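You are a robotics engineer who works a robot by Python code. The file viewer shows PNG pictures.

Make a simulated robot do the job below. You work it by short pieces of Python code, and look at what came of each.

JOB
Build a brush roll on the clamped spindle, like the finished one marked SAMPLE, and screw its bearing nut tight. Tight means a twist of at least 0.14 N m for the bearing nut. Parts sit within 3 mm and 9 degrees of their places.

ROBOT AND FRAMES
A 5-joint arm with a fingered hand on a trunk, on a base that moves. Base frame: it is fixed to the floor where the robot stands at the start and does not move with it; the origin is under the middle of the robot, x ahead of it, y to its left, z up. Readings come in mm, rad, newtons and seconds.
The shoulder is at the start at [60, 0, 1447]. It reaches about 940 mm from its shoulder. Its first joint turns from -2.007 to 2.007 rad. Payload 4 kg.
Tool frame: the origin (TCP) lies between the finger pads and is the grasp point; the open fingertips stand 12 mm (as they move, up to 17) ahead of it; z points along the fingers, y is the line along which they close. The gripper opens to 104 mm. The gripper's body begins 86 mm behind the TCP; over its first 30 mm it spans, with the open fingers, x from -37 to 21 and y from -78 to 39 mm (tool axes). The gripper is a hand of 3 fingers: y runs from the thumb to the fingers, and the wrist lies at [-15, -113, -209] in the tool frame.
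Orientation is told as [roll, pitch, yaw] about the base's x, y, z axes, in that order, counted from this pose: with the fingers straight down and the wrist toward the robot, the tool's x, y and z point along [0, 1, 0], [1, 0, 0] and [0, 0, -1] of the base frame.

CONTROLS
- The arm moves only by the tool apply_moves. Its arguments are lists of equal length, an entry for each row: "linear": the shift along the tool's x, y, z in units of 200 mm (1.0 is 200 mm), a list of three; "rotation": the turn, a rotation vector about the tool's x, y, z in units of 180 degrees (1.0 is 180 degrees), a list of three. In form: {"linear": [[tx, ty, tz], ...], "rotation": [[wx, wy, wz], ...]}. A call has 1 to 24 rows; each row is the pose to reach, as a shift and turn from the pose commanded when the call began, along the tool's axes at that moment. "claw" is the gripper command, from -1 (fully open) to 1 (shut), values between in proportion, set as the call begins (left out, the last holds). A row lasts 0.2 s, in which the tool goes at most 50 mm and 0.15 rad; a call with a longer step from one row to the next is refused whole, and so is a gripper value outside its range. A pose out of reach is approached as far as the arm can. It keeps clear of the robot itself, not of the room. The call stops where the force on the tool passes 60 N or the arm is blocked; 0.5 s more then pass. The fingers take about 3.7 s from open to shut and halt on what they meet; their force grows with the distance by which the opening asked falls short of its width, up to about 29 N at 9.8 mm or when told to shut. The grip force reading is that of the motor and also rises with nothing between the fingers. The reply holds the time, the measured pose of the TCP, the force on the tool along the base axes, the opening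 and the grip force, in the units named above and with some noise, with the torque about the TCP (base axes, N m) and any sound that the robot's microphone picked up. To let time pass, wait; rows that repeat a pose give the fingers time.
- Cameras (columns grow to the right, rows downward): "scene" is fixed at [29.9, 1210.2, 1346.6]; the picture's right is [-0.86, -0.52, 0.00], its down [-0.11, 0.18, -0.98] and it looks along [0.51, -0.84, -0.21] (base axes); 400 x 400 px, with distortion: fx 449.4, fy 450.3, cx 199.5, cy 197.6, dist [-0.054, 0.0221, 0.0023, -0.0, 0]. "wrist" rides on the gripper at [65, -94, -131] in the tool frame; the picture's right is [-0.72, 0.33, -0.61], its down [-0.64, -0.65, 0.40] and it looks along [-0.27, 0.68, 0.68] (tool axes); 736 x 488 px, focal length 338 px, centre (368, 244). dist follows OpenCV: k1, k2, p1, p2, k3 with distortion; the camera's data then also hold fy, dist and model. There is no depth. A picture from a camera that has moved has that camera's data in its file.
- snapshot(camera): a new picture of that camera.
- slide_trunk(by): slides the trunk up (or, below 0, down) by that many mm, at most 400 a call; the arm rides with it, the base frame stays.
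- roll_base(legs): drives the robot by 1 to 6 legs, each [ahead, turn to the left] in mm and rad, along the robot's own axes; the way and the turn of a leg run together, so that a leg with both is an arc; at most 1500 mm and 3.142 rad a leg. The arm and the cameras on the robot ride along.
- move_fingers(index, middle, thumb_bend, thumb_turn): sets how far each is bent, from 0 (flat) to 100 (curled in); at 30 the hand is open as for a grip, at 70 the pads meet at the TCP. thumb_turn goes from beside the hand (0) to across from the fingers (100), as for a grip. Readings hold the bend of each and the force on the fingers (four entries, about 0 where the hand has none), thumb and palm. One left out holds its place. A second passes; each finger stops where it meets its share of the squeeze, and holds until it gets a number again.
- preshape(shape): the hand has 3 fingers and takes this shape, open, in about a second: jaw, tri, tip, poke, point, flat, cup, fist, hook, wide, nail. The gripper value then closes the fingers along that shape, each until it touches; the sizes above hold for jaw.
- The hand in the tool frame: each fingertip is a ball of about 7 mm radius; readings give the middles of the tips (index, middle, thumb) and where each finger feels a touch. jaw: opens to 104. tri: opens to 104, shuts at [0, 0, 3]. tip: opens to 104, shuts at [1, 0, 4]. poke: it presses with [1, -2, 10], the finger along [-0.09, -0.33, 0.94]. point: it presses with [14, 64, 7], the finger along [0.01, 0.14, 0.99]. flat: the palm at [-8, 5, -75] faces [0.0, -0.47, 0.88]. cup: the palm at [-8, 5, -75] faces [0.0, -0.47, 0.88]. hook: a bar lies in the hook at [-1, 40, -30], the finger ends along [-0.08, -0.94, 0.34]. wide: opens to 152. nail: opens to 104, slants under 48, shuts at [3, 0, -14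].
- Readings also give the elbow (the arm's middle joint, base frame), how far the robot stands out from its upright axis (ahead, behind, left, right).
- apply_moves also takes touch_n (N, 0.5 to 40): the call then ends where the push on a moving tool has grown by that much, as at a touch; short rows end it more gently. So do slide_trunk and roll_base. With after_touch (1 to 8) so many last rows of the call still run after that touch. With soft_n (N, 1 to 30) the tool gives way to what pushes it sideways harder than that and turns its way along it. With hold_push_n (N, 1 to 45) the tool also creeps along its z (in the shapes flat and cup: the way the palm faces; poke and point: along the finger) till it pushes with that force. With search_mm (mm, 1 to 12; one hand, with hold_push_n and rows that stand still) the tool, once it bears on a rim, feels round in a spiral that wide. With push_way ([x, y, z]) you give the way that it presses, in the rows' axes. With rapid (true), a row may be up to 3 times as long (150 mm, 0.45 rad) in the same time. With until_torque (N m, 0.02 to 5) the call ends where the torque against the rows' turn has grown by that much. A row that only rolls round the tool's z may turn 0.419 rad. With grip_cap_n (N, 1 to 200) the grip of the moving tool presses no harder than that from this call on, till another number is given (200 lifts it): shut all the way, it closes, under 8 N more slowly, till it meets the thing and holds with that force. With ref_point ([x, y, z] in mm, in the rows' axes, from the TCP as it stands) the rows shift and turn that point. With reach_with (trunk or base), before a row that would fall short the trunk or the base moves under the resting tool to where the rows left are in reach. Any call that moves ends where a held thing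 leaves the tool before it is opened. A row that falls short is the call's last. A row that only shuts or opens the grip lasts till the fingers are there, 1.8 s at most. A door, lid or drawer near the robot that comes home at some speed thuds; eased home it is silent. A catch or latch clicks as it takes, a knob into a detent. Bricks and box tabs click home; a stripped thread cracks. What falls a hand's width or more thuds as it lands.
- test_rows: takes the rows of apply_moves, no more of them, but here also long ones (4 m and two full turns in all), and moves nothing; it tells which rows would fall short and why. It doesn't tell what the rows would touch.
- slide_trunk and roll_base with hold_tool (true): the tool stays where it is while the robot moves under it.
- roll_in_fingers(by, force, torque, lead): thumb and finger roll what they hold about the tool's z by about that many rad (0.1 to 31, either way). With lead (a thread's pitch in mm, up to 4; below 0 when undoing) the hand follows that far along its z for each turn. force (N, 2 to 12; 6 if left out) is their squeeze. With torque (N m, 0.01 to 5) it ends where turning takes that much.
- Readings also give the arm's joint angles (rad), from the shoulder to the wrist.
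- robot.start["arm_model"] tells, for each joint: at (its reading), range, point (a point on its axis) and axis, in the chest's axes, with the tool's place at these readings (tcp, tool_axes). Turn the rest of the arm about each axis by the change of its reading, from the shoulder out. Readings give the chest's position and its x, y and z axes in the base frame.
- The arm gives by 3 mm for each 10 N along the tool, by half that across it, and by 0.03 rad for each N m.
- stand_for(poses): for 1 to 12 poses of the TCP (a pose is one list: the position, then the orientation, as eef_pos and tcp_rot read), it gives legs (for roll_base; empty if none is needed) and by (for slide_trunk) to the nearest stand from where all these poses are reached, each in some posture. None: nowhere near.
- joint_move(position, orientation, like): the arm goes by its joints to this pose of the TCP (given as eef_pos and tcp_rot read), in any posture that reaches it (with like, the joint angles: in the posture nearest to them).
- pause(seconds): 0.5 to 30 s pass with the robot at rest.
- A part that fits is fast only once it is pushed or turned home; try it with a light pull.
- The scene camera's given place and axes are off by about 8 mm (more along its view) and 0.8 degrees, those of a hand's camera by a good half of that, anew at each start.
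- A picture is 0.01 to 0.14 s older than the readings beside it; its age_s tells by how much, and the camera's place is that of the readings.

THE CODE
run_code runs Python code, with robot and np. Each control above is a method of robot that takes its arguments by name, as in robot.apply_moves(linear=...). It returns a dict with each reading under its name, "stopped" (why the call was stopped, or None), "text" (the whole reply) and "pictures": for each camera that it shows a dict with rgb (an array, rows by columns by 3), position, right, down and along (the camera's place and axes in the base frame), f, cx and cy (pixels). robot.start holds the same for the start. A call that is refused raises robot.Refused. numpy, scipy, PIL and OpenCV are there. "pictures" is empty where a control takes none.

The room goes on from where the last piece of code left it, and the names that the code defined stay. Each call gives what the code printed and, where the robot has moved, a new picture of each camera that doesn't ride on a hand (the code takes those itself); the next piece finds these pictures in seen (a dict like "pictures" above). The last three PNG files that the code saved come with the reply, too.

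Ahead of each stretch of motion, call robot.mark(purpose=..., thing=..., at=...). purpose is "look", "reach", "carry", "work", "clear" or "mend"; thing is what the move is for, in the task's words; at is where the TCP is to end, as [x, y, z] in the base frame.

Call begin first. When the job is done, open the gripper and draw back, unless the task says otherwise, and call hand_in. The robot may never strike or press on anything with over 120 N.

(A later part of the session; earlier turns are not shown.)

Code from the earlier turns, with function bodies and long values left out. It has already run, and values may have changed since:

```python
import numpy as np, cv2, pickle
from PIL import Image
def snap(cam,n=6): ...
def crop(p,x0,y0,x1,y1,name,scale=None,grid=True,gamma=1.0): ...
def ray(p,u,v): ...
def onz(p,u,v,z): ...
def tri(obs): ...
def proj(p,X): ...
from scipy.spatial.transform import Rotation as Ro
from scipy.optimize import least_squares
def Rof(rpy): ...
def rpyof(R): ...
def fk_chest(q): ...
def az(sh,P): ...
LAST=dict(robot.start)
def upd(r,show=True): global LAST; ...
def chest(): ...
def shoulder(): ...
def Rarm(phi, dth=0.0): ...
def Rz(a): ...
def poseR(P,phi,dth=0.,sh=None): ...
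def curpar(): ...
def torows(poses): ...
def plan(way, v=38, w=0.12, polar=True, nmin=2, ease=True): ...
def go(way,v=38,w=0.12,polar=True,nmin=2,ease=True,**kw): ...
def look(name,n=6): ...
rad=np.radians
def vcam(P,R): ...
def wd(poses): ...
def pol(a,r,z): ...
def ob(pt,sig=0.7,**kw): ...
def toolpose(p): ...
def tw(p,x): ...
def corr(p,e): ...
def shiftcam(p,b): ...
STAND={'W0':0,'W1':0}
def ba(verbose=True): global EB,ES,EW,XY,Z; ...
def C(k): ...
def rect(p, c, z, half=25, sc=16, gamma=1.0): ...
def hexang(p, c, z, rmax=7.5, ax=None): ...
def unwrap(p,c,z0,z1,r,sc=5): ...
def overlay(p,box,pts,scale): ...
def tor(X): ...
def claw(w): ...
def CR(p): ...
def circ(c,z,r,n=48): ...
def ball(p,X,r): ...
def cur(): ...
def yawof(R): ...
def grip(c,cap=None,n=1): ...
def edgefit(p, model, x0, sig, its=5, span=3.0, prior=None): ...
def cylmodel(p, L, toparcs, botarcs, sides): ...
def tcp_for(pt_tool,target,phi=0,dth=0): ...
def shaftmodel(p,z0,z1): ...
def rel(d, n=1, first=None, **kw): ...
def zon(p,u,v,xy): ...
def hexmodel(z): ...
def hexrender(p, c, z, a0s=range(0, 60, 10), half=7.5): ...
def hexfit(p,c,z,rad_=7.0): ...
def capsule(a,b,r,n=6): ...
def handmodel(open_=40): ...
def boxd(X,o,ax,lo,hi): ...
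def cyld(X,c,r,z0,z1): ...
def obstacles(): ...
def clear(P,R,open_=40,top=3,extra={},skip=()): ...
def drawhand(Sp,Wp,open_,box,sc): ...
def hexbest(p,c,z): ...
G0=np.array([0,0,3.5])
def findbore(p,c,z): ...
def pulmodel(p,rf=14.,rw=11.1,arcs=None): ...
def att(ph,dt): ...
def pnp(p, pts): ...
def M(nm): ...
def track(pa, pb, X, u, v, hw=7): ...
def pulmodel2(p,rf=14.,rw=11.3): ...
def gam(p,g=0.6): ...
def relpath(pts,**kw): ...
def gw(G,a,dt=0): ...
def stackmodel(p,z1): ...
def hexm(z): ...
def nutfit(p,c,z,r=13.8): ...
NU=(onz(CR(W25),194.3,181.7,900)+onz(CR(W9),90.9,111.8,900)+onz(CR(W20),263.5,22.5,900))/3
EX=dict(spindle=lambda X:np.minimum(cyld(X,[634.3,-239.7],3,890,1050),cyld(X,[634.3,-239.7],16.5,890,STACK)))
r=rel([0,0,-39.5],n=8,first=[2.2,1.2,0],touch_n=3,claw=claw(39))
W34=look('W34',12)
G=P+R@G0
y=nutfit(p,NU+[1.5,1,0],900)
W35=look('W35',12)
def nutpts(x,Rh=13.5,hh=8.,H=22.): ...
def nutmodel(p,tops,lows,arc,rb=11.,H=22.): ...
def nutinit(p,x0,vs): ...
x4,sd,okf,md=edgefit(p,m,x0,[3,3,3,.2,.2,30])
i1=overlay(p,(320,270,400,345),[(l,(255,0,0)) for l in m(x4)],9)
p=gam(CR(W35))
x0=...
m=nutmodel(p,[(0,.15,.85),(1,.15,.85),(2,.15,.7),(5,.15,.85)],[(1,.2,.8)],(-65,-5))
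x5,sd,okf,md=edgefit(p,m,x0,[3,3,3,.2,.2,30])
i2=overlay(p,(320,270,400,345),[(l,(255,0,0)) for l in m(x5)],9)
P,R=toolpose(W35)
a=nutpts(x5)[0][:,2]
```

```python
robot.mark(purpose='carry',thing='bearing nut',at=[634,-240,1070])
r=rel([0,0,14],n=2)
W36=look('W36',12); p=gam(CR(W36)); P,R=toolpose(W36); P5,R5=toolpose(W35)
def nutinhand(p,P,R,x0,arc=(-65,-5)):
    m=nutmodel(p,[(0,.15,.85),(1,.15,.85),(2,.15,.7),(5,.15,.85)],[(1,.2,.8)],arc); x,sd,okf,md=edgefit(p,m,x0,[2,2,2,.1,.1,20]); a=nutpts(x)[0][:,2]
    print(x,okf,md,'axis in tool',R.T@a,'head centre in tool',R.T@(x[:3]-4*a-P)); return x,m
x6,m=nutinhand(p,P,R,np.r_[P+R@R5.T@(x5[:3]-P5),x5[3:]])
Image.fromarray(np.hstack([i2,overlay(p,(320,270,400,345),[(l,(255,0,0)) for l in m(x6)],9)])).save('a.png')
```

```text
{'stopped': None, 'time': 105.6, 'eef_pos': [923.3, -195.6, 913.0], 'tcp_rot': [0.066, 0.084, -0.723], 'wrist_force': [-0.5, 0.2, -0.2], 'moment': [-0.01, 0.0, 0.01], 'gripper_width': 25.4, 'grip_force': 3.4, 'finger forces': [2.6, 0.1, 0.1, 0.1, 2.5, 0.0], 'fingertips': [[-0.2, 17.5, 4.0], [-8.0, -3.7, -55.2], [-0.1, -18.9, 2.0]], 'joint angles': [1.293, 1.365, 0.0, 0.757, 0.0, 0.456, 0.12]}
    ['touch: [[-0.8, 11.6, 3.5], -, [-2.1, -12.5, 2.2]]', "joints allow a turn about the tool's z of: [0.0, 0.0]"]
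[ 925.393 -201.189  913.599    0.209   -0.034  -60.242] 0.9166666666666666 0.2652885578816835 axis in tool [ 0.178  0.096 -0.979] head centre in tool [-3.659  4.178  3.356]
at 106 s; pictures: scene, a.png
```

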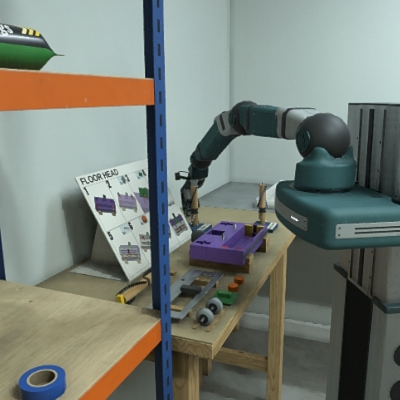

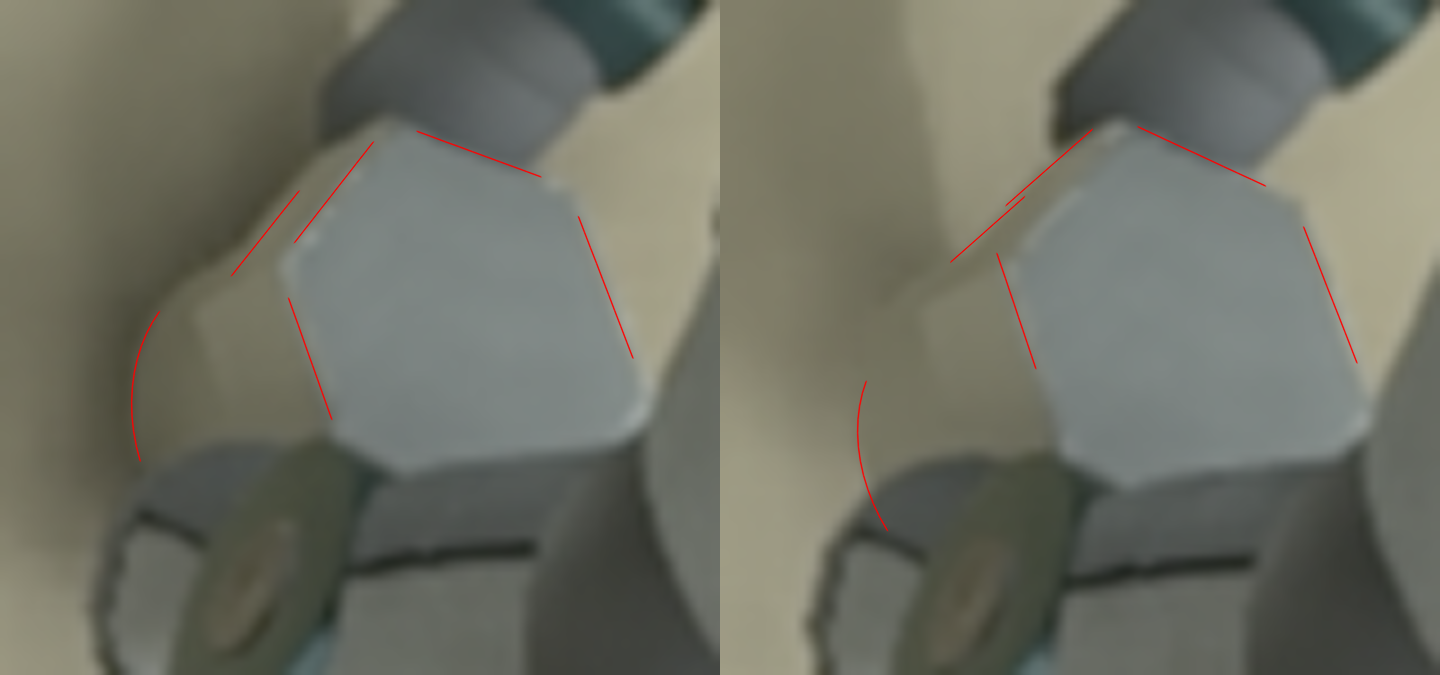

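```python
r=upd(robot.pause(seconds=1.0))
W37=look('W37',12)
A=W36['f32'][275:335,335:400].mean(2);B=W37['f32'][275:335,335:400].mean(2); print(np.abs(A-B).mean(),np.abs(A-B).max())
Image.fromarray(np.hstack([overlay(gam(W36),(320,270,400,345),[],9),overlay(gam(W37),(320,270,400,345),[],9)])).save('a.png')
```

```text
{'stopped': None, 'time': 106.6, 'eef_pos': [923.7, -195.9, 912.5], 'tcp_rot': [0.064, 0.086, -0.722], 'wrist_force': [0.3, -0.1, -0.7], 'moment': [0.0, 0.0, 0.01], 'gripper_width': 25.4, 'grip_force': 3.4, 'finger forces': [2.6, 0.0, 0.0, 0.0, 2.5, 0.0], 'fingertips': [[-0.2, 17.5, 4.0], [-8.0, -3.7, -55.2], [-0.1, -18.9, 2.0]], 'joint angles': [1.293, 1.367, 0.0, 0.756, 0.0, 0.456, 0.12]}
    ['mean force: [0.04, -0.01, -0.5]', 'touch: [[-1.2, 12.1, 4.3], -, [-1.6, -12.0, 1.2]]']
1.9432337 16.500004
at 107 s; pictures: scene, a.png
```

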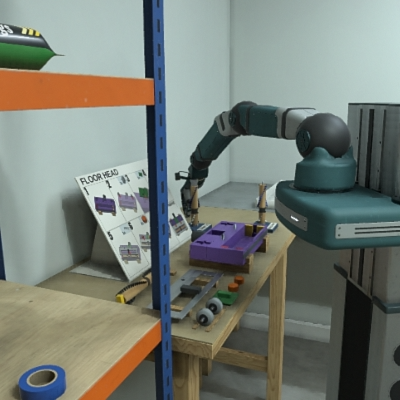

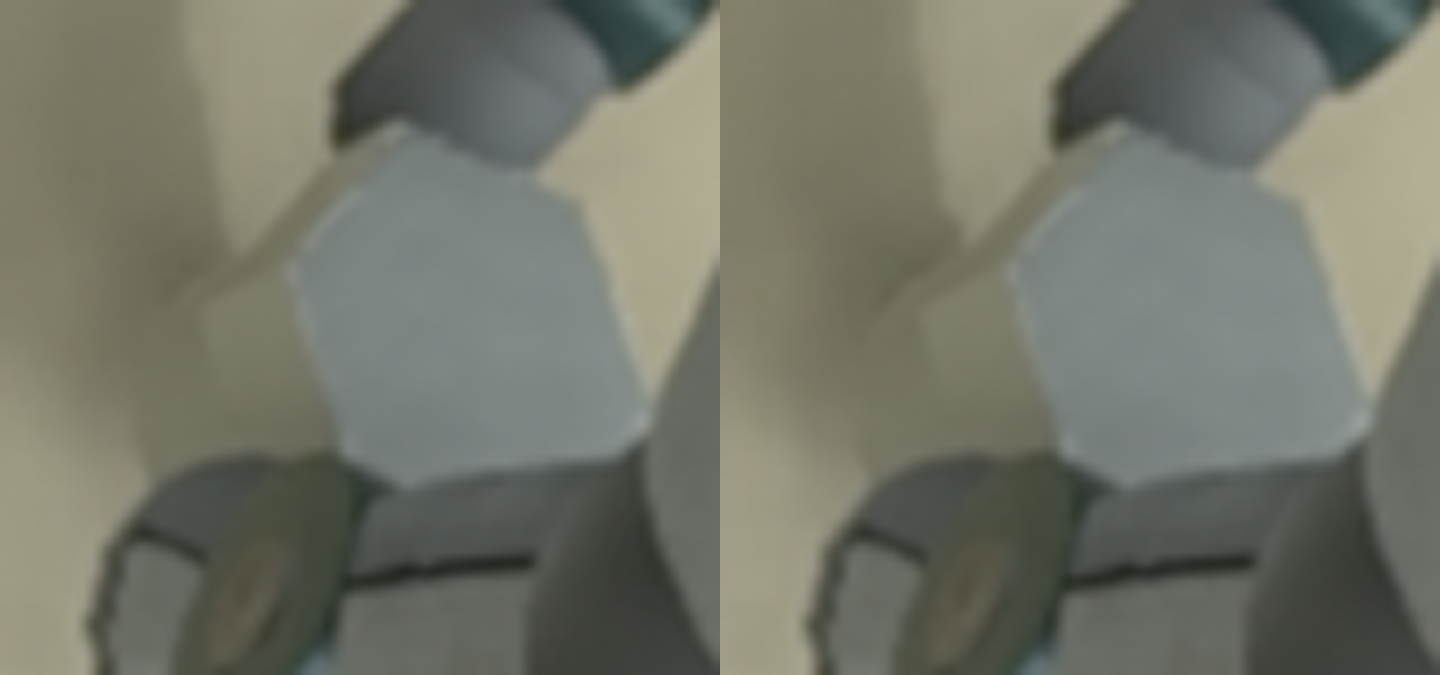

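```python
P,R=cur(); NA=np.array([0.05,-0.02,-1.]); NA/=np.linalg.norm(NA); NH=np.array([-3.5,1.0,1.0]); NB=NH-18*NA
Pend=tcp_for(NB,[634.3,-240,1072],rad(-4.5),rad(-1))
way=[(P+[0,-2,70],rad(-7),rad(-5)),([860,-212,1070],rad(-6),rad(-3.5)),([720,-232,1102],rad(-5),rad(-1.5)),(Pend,rad(-4.5),rad(-1))]
ps_=plan(way,v=36); print(len(ps_),sorted(clear(a,b,24,1,EX)[0] for a,b in ps_)[:4]); t=robot.test_rows(**torows(ps_))['text']; print(t)
if 'every row' in t:
    go(way,v=36)
    W38=look('W38',20); STAND['W38']=2; crop(W38,270,265,410,375,'a.png',gamma=0.7); print(cur()[0],Pend)
    S38=snap('scene',12); crop(S38,240,140,290,200,'c.png')
```

```text
14 [(24.8, 'cam', 'sample'), (32.9, 'index', 'spindle'), (37.4, 'thumb', 'spindle'), (39.6, 'cyl', 'sample')]
every row is in reach
fingertips at the last pose, as now bent (base frame): [[646.0, -250.0, 1088.0], [626.0, -239.0, 1147.0], [628.0, -219.0, 1090.0]]
{'stopped': None, 'time': 109.8, 'eef_pos': [637.2, -235.8, 1093.4], 'tcp_rot': [0.048, 0.017, -1.04], 'wrist_force': [-0.9, -0.7, -1.2], 'moment': [-0.02, 0.0, -0.04], 'gripper_width': 19.5, 'grip_force': 3.8, 'finger forces': [3.2, 0.0, 0.0, 0.0, 3.2, 0.0], 'fingertips': [[-0.2, 17.5, 4.0], [-7.8, -3.4, -55.0], [0.8, -19.0, 2.9]], 'joint angles': [1.641, 0.497, 0.0, 1.874, 0.0, 0.14, 0.084]}
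    ['touch: [[-1.9, 13.2, 3.7], -, [-1.1, -12.8, 3.1]]', "joints allow a turn about the tool's z of: [0.0, 0.0]"]
[ 637.583 -234.777 1090.981] [ 636.812 -237.334 1091.178]
at 110 s; pictures: scene, a.png, c.png
```

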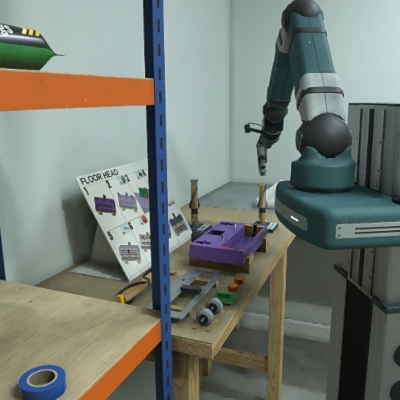

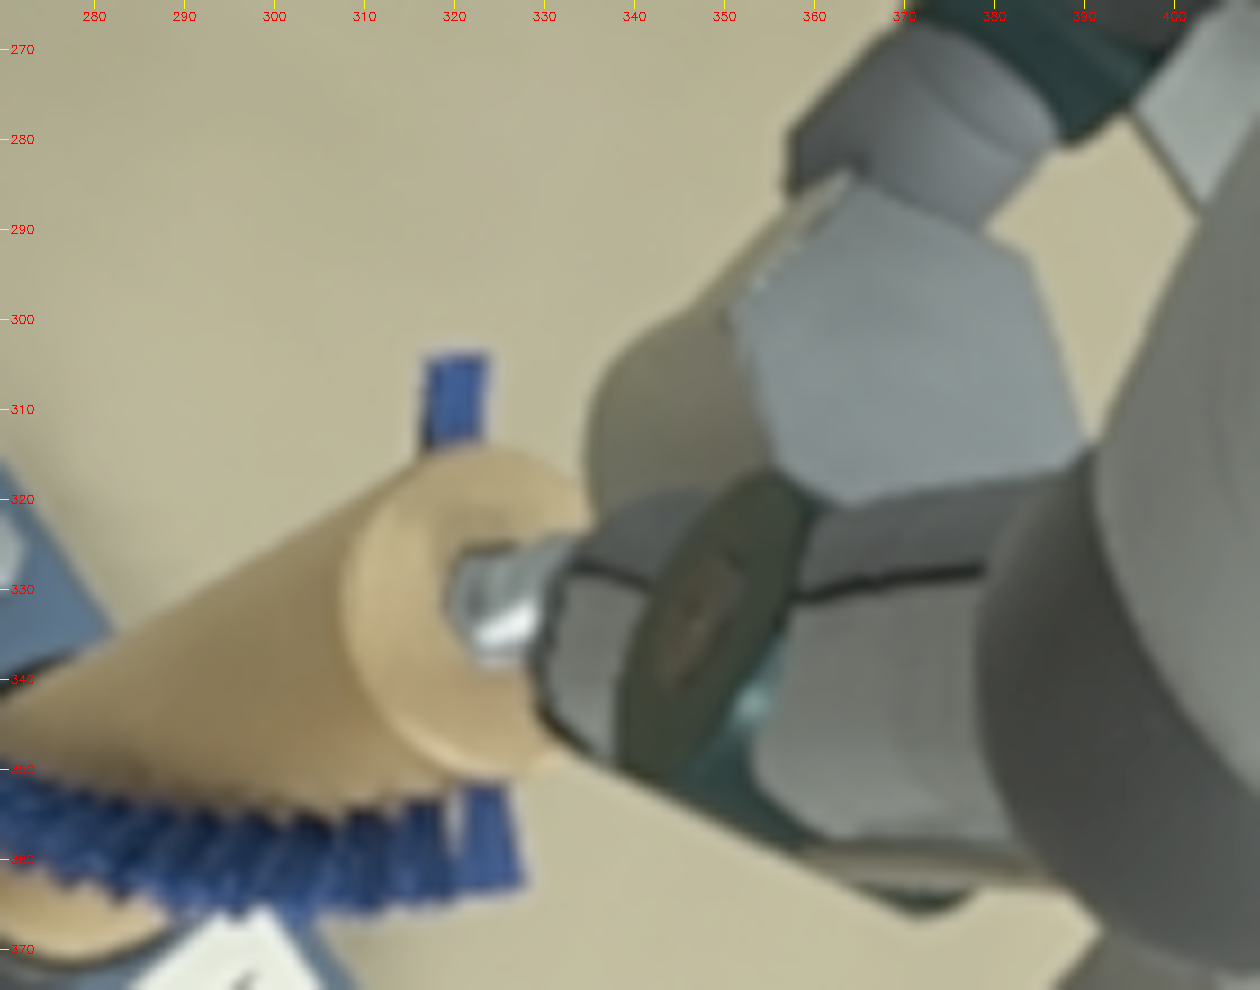

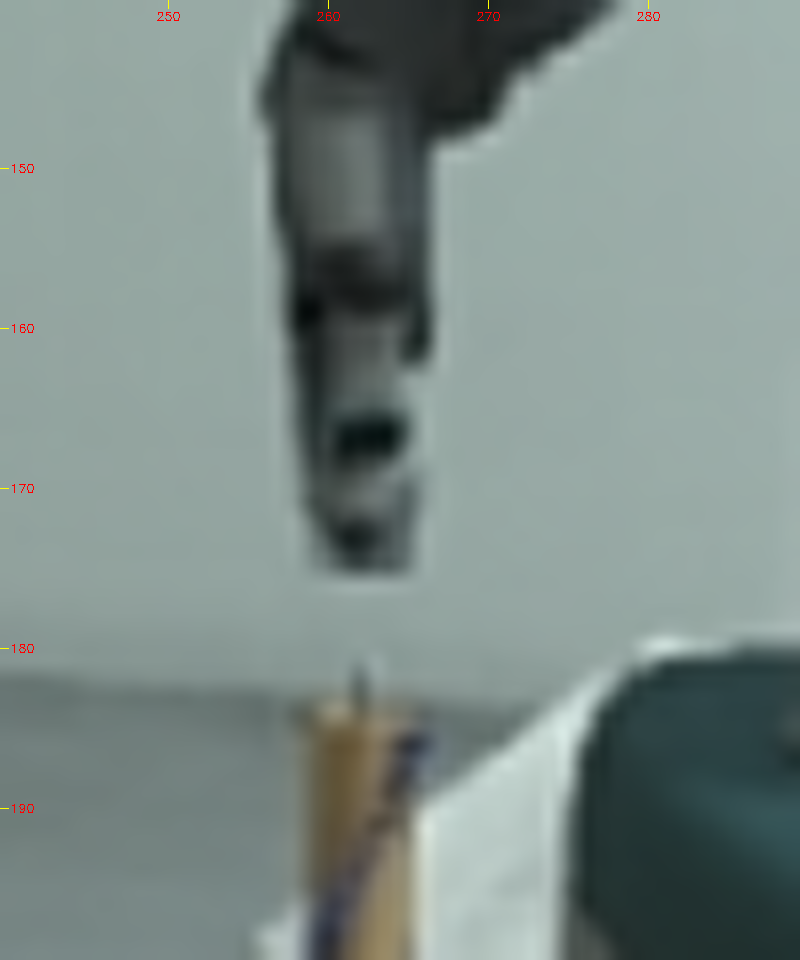

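```python
p=gam(CR(W38),0.8); P,R=toolpose(W38)
x0=np.r_[P+R@(NH+4*NA),0,0,yawof(R)-15]
vs=[(0,0,383.7,293),(1,0,364,283.5),(2,0,350.7,299.3),(5,0,391.5,316.5)]
x0=least_squares(lambda x:np.r_[np.ravel([proj(p,nutpts(x)[1](k,dz))-[u,v] for k,dz,u,v in vs])/0.6,(x-np.r_[x0[:2],1093.5,x0[3:]])/[3,3,.3,.04,.04,30]],x0).x
m=nutmodel(p,[(0,.15,.85),(2,.15,.7),(5,.15,.85)],[(1,.2,.8)],(-70,5)); x8,sd,okf,md=edgefit(p,m,x0,[2,2,.3,.1,.1,20],span=2); a=nutpts(x8)[0][:,2]
print(x0,x8,sd,okf,md,'axis tool',R.T@a,'head',R.T@(x8[:3]-4*a-P),'bottom',x8[:3]-22*a)
def sleevetop(p,c=(634.3,-240),z=1038.,sz=.3):
    ms=cylmodel(p,80,[(200,268),(-60,40)],[],[(-1,0.05,0.9)]); xs,sd,okf,md=edgefit(p,ms,[*c,z,0,0,11.75],[3,3,sz,.3,.3,0.1]); print('sleeve',xs,sd[:3],okf,md); return xs,ms
print('bore',onz(p,325.7,331.7,1038)); xs,ms=sleevetop(p,onz(p,325.7,331.7,1038)[:2])
Image.fromarray(overlay(p,(280,270,400,365),[(l,(255,0,0)) for l in m(x8)+ms(xs)],10)).save('a.png')
g=S38['f32'].mean(2); print(np.round(g[174:176,256:269])); print(np.round(g[181:184,256:269]))
```

```text
[ 635.263 -237.552 1093.519   -0.01    -0.004  -73.801] [ 635.933 -239.638 1091.34     0.044   -0.006  -74.296] [0.324 0.869 1.062 0.029 0.015 2.12 ] 0.9433962264150944 0.41908751637362324 axis tool [ 0.087  0.01  -0.996] head [-4.199  3.319  3.366] bottom [ 634.975 -239.516 1069.361]
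bore [ 634.775 -240.236 1038.   ]
sleeve [ 635.022 -239.46  1038.035    0.191   -0.052   11.956] [0.186 0.235 0.302] 0.9555555555555556 0.17838252886152212
[[157. 157. 158. 128. 100.  59.  48.  73.  89. 112. 161. 162. 160.]
 [157. 156. 155. 139. 120.  93.  77.  91.  95. 124. 161. 161. 159.]]
[[147. 145. 146. 146. 146. 148. 138. 160. 149. 147. 150. 150. 151.]
 [139. 140. 142. 142. 143. 143. 111. 149. 147. 146. 149. 149. 149.]
 [114. 121. 121. 119. 126. 129.  95. 129. 128. 127. 130. 135. 138.]]
at 110 s; pictures: a.png
```

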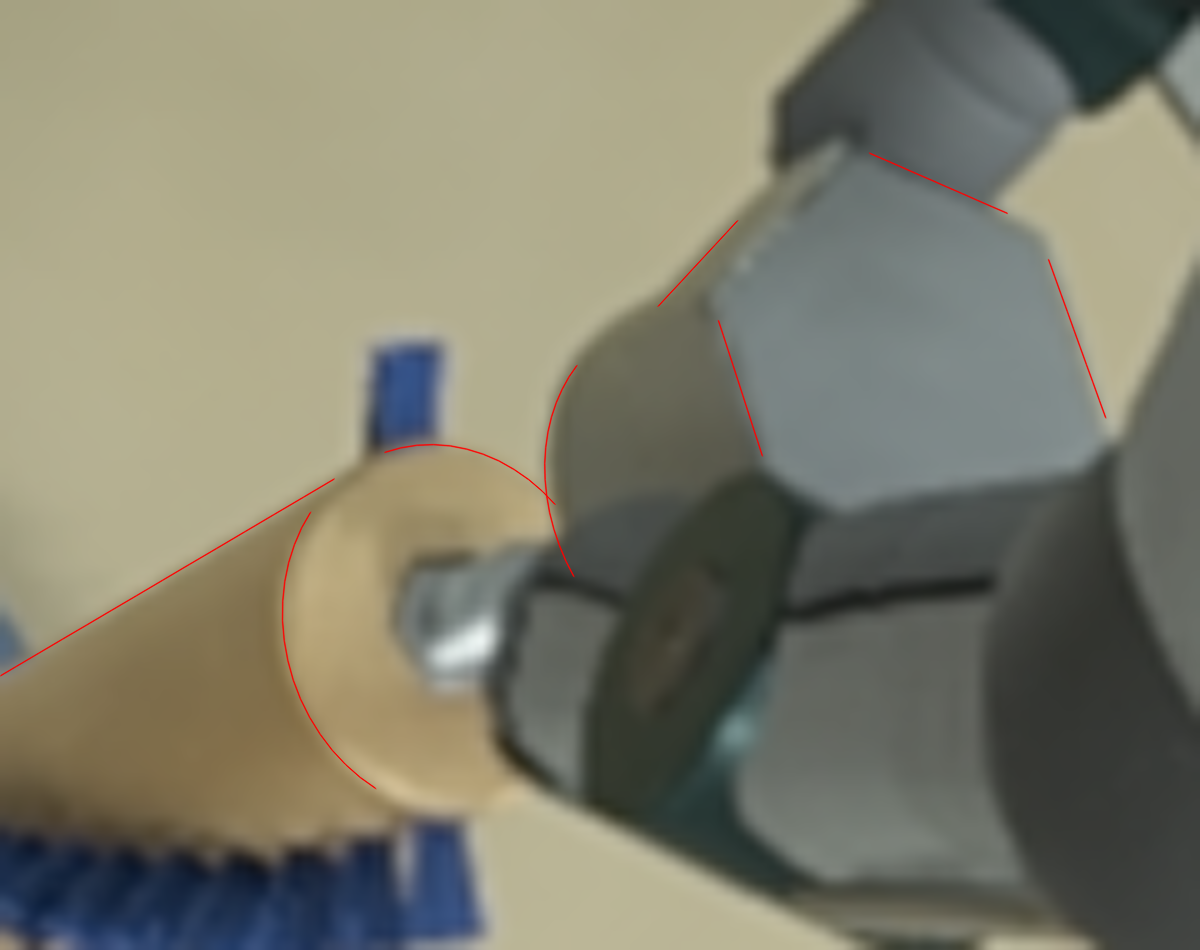

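```python
NB=R.T@(np.array([634.9,-238.0,1071.3])-P); print(NB)
r=rel([0.1,-1.8,-18],n=3)
W39=look('W39',16); p=gam(CR(W39),0.8); P,R=toolpose(W39); print('bottom',P+R@NB)
ms=cylmodel(p,80,[(-60,10)],[],[(-1,0.05,0.9)]); xs,sd,okf,md=edgefit(p,ms,[635,-239.5,1038,0,0,11.95],[3,3,.1,.3,.3,0.05]); print('sleeve',xs,sd[:3],okf,md)
b=P+R@NB
Image.fromarray(overlay(p,(280,270,400,365),[(l,(255,0,0)) for l in ms(xs)]+[(circ(b,b[2],11),(0,255,0))],10)).save('a.png')
```

```text
[-4.971  1.761 19.42 ]
{'stopped': None, 'time': 110.8, 'eef_pos': [636.7, -238.4, 1075.2], 'tcp_rot': [0.048, 0.02, -1.04], 'wrist_force': [-0.2, -0.1, -1.2], 'moment': [-0.02, -0.01, -0.01], 'gripper_width': 19.2, 'grip_force': 4.0, 'finger forces': [3.3, 0.0, 0.0, 0.1, 3.2, 0.1], 'fingertips': [[-0.2, 17.5, 4.0], [-7.8, -3.4, -55.0], [0.5, -19.1, 2.9]], 'joint angles': [1.644, 0.538, 0.0, 1.871, 0.0, 0.105, 0.08]}
    ['touch: [[-2.0, 12.5, 4.2], -, [-2.2, -13.7, 3.7]]', "joints allow a turn about the tool's z of: [0.0, 0.0]"]
bottom [ 633.969 -240.99  1054.566]
sleeve [ 634.114 -240.577 1038.001    0.192    0.004   11.951] [0.148 0.164 0.1  ] 0.8928571428571429 0.09182568054453921
at 111 s; pictures: scene, a.png
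```

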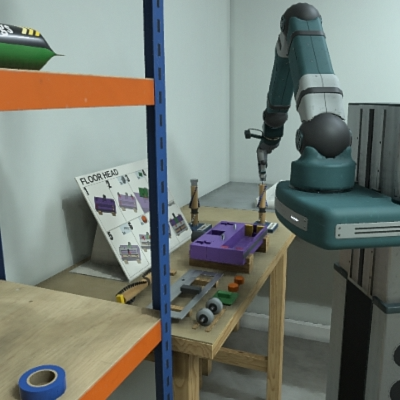

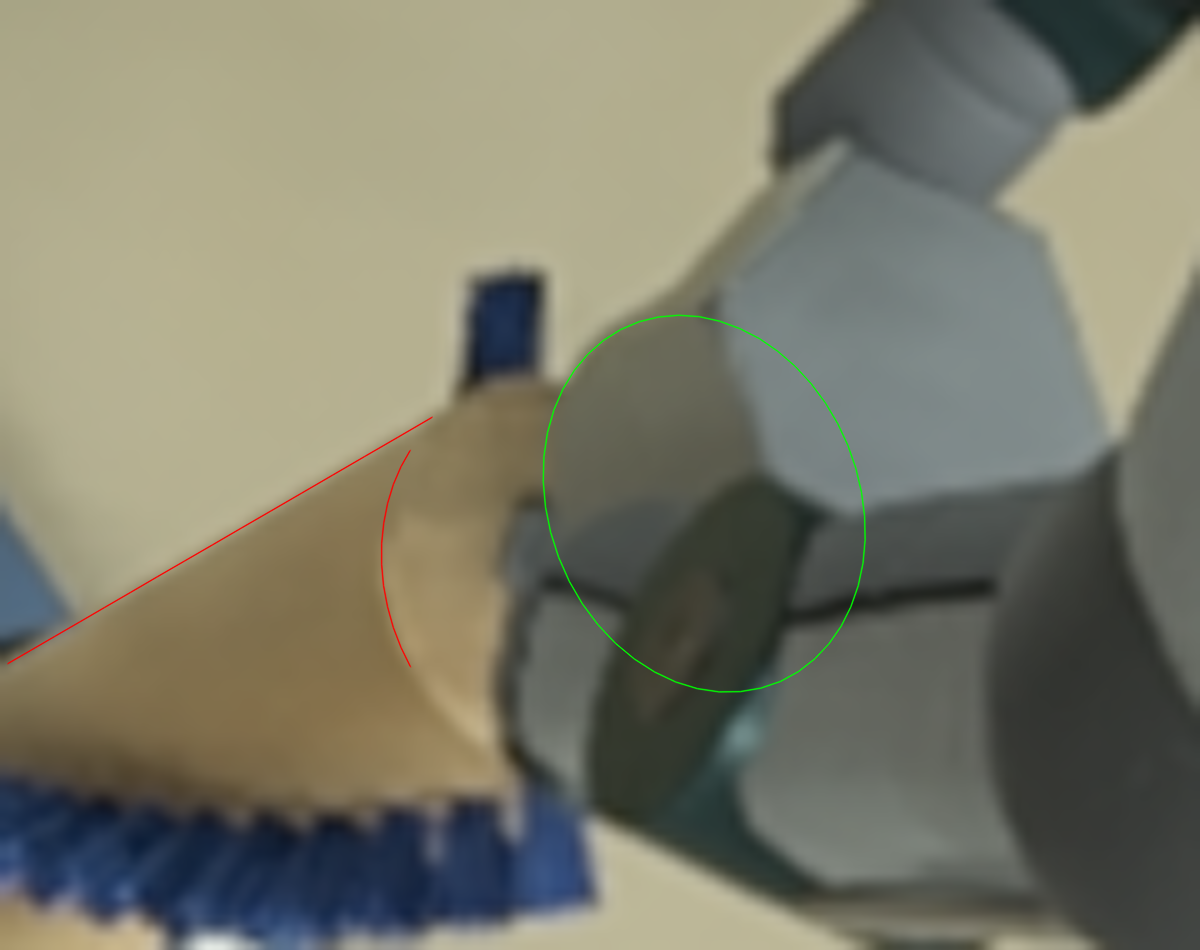

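```python
r=rel([0,0,-15],n=11,touch_n=2)
W40=look('W40',16); p=gam(CR(W40),0.8); P,R=toolpose(W40); b=P+R@NB; print('bottom',b)
ms=cylmodel(p,80,[(-60,10)],[],[(-1,0.05,0.9)]); xs,sd,okf,md=edgefit(p,ms,[634.5,-240,1038,0,0,11.95],[3,3,.1,.3,.3,0.05]); print('sleeve',xs,sd[:3],okf,md)
Image.fromarray(overlay(p,(280,270,400,365),[(l,(255,0,0)) for l in ms(xs)]+[(circ(b,b[2],11),(0,255,0))],10)).save('a.png')
S40=snap('scene',12); crop(S40,240,150,290,200,'c.png')
```

```text
{'stopped': 'stopped in row 6: the held thing left the tool; the commanded pose is now the measured one', 'time': 112.1, 'eef_pos': [636.7, -238.2, 1067.7], 'tcp_rot': [0.046, 0.017, -1.042], 'wrist_force': [0.3, 0.0, 0.6], 'moment': [-0.02, 0.0, -0.02], 'gripper_width': 12.2, 'grip_force': 0.1, 'finger forces': [0.1, 0.0, 0.0, 0.1, 0.1, 0.1], 'fingertips': [[1.6, 10.1, 4.1], [-8.3, -3.7, -50.8], [-0.4, -12.2, 2.2]], 'joint angles': [1.646, 0.55, 0.0, 1.876, 0.0, 0.086, 0.079]}
    ["joints allow a turn about the tool's z of: [0.0, 0.0]", 'heard: thud', 'stopped in row 6: the held thing left the tool; the commanded pose is now the measured one']
bottom [ 634.157 -240.794 1046.781]
sleeve [ 635.367 -239.854 1038.001    0.324   -0.001   11.955] [0.16  0.164 0.1  ] 0.9642857142857143 0.11448134411973852
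at 114 s; pictures: scene, a.png, c.png
```

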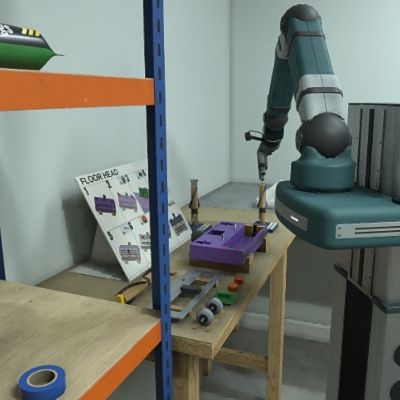

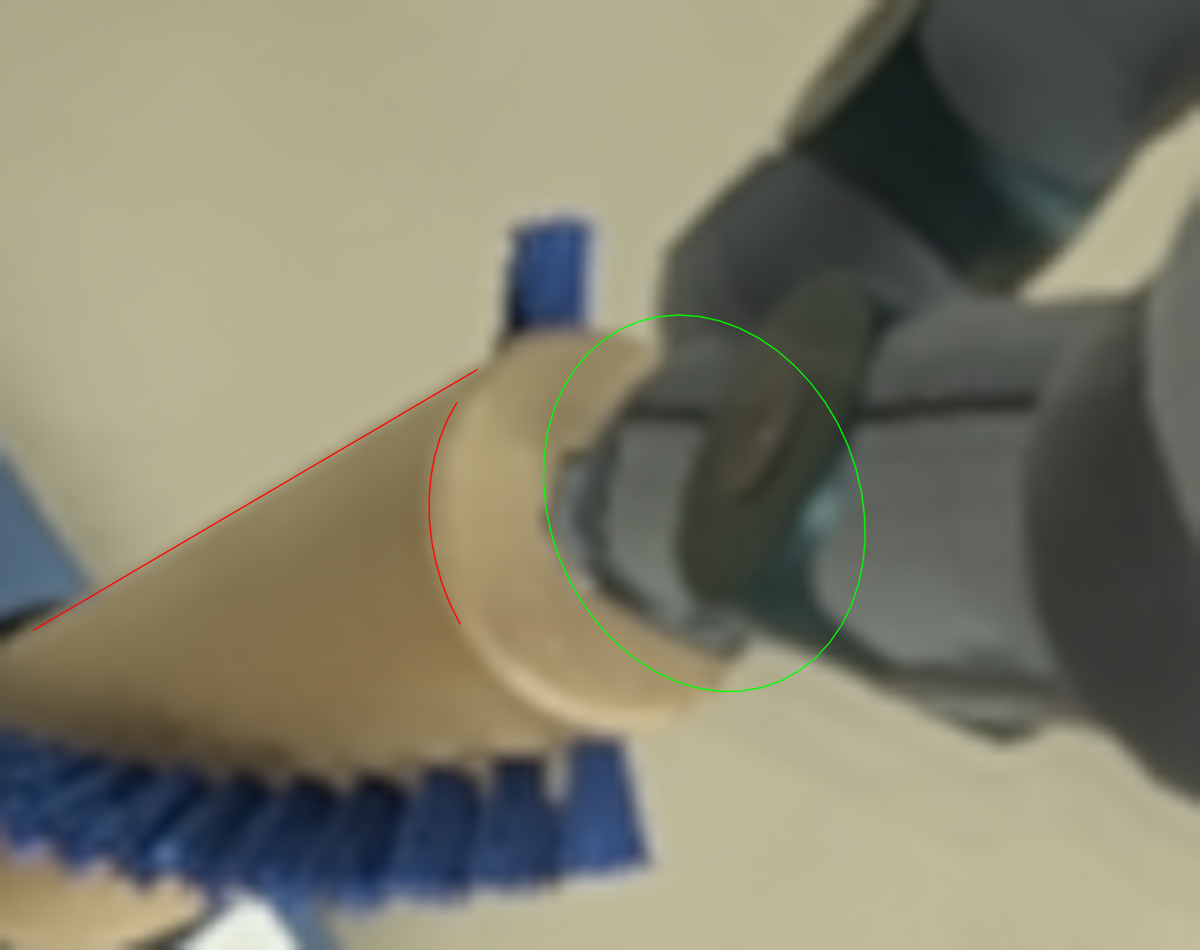

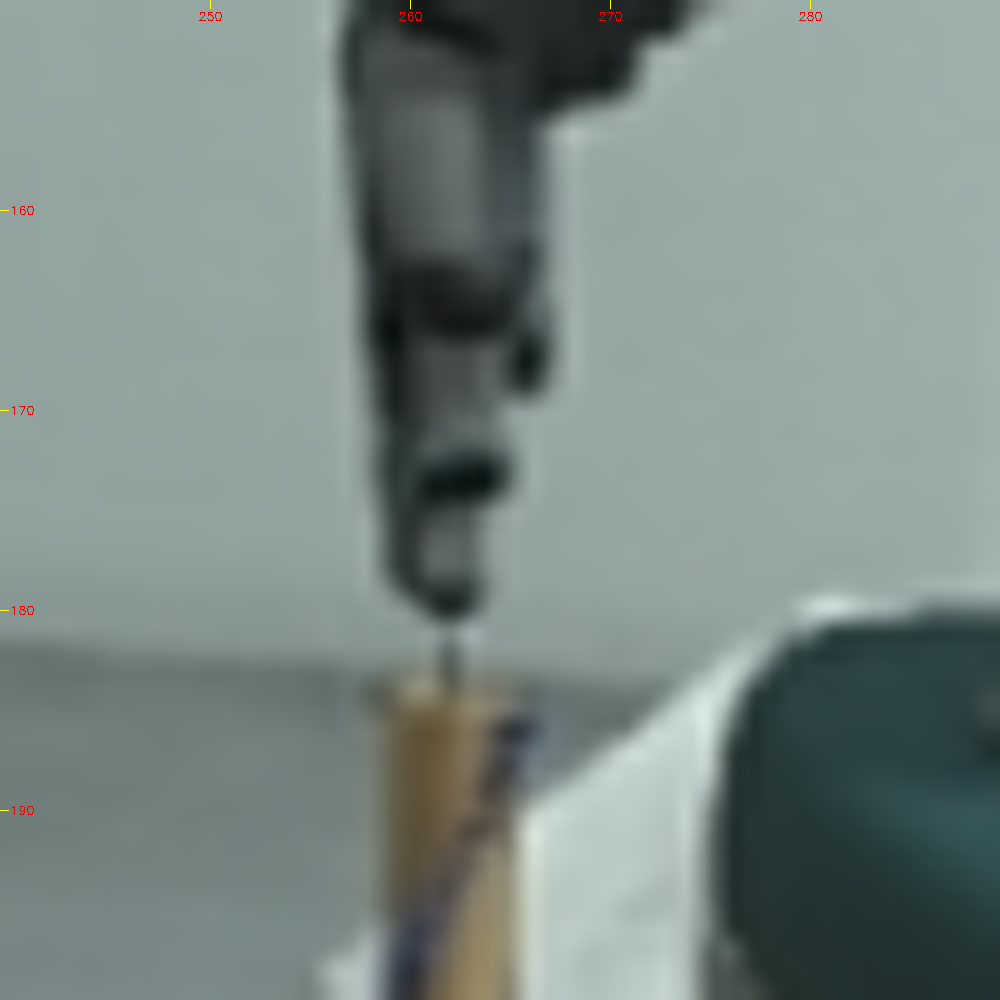

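```python
W41=look('W41',10); crop(W41,0,0,736,488,'a.png',scale=2,gamma=0.8)
S41=snap('scene',16); crop(S41,190,170,400,400,'b.png',scale=5,gamma=0.8)
d=np.abs(S41['f32']-S38['f32']).mean(2); Image.fromarray(np.clip(d*12,0,255).astype(np.uint8)).resize((1000,1000)).save('c.png')
```

```text
at 114 s; pictures: a.png, b.png, c.png
```

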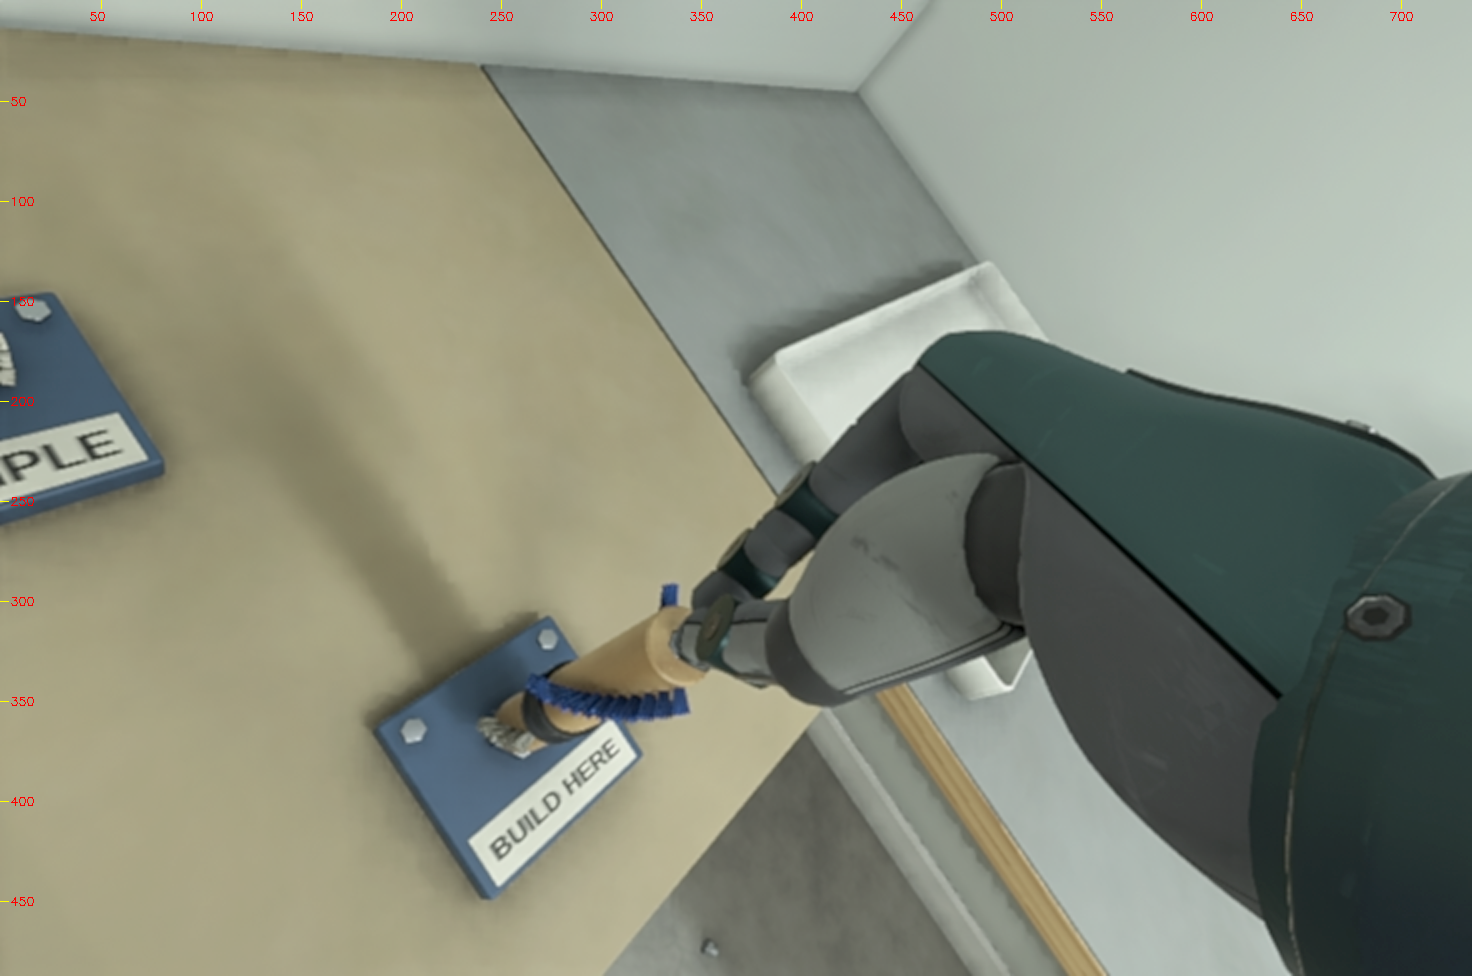

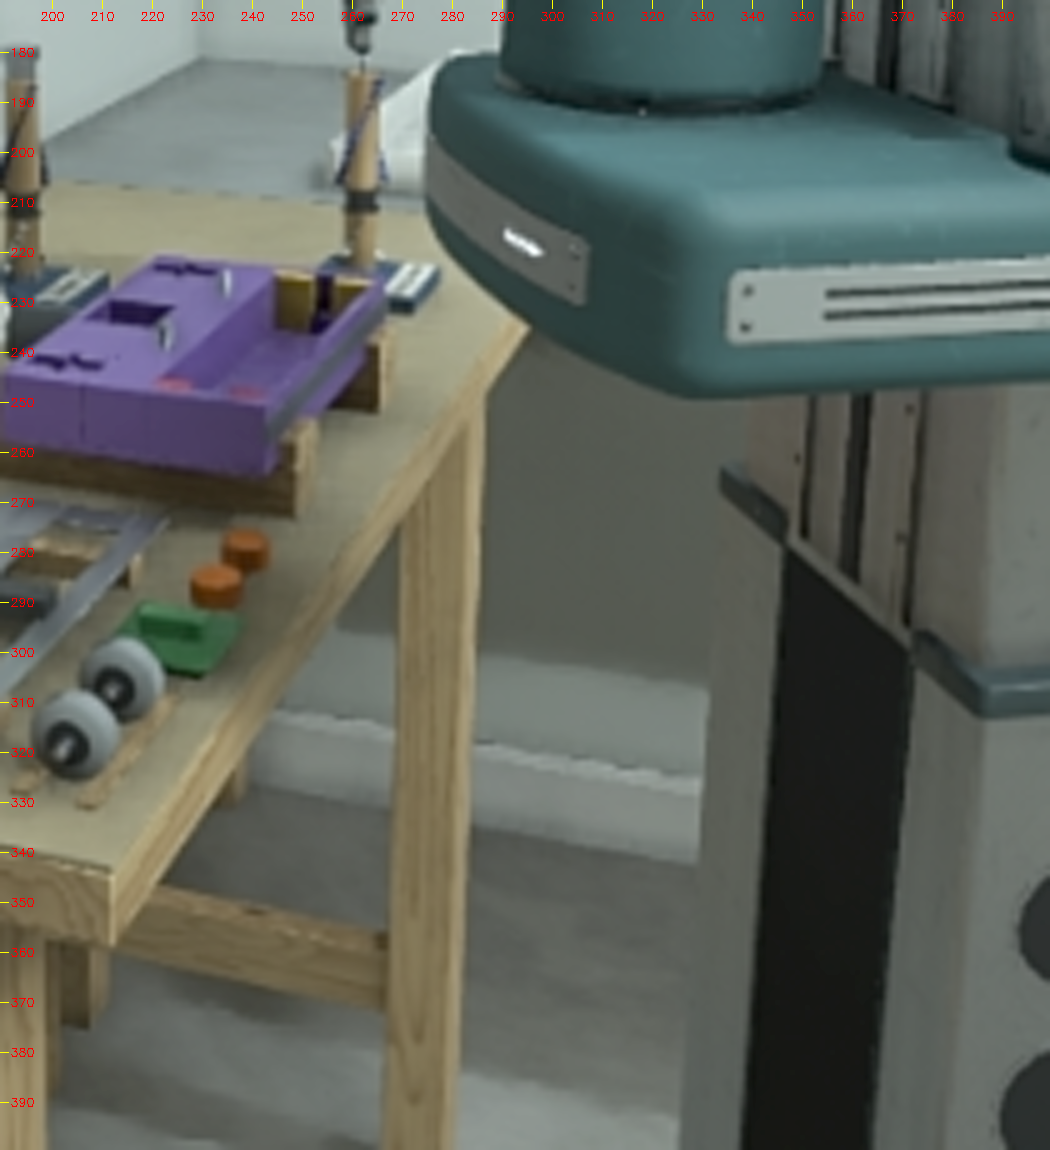

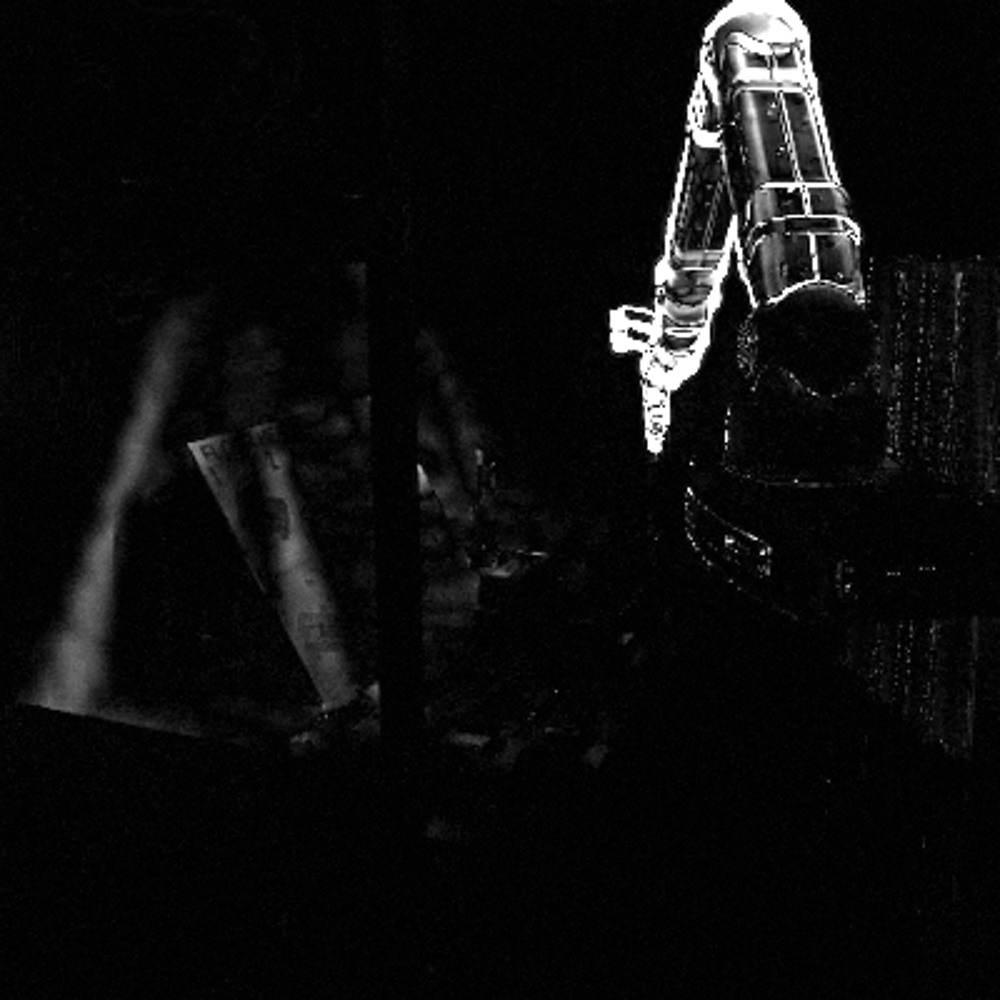

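```python
W41=look('W41',24); p=CR(W41); NF=onz(p,355,473.3,12); print(NF,onz(CR(W40),355,473.3,12))
crop(W41,335,455,375,488,'a.png',gamma=0.7); crop(W40,335,455,375,488,'b.png',scale=10,gamma=0.7)
Image.fromarray(rect(p,NF,12,60,6,0.7)).save('c.png')
c,A=chest(); print(c,LAST['robot x, y, heading'],LAST['trunk travel left (down, up)'],LAST['stands out'])
d=NF-shoulder(); print('azimuth',np.degrees(np.arctan2(d[1],d[0])),'dist',np.hypot(*d[:2]))
print('counter edge',onz(p,453,343,878),onz(p,552,487,878),'under',onz(p,438,345,840),'skirting',onz(p,402,366,0),onz(p,487,487,0))
S=C('S'); Hd=LAST['robot x, y, heading'][2]
def rb(x,y,z): return c*[1,1,0]+Rz(Hd)@np.array([x,y,z])
for nm,u,v,z in (('car bottom corner',327,249,1045),('car top corner',332,208,1135),('car far corner',277,184,1135),('car far bottom',276,212,1050)):
    print(nm,Rz(-Hd)@(onz(S,u,v,z)-c*[1,1,0]))
```

```text
[ 121.88  -711.156   12.   ] [ 121.88  -711.156   12.   ]
[ 249.4  197.3 1251.2] [245.5, 194.7, 0.668] [-764.0, 226.0] [286.0, 286.0, 326.0, 624.0]
azimuth -100.46588055529486 dist 961.5636818096046
counter edge [ 524.307 -505.401  878.   ] [ 283.261 -539.811  878.   ] under [ 524.282 -516.468  840.   ] skirting [  294.619 -1141.381     0.   ] [ -350.699 -1246.54      0.   ]
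car bottom corner [  94.559  130.014 1045.   ]
car top corner [  99.531  153.312 1135.   ]
car far corner [ 131.214  -95.124 1135.   ]
car far bottom [ 114.013 -151.745 1050.   ]
at 114 s; pictures: a.png, b.png, c.png
```

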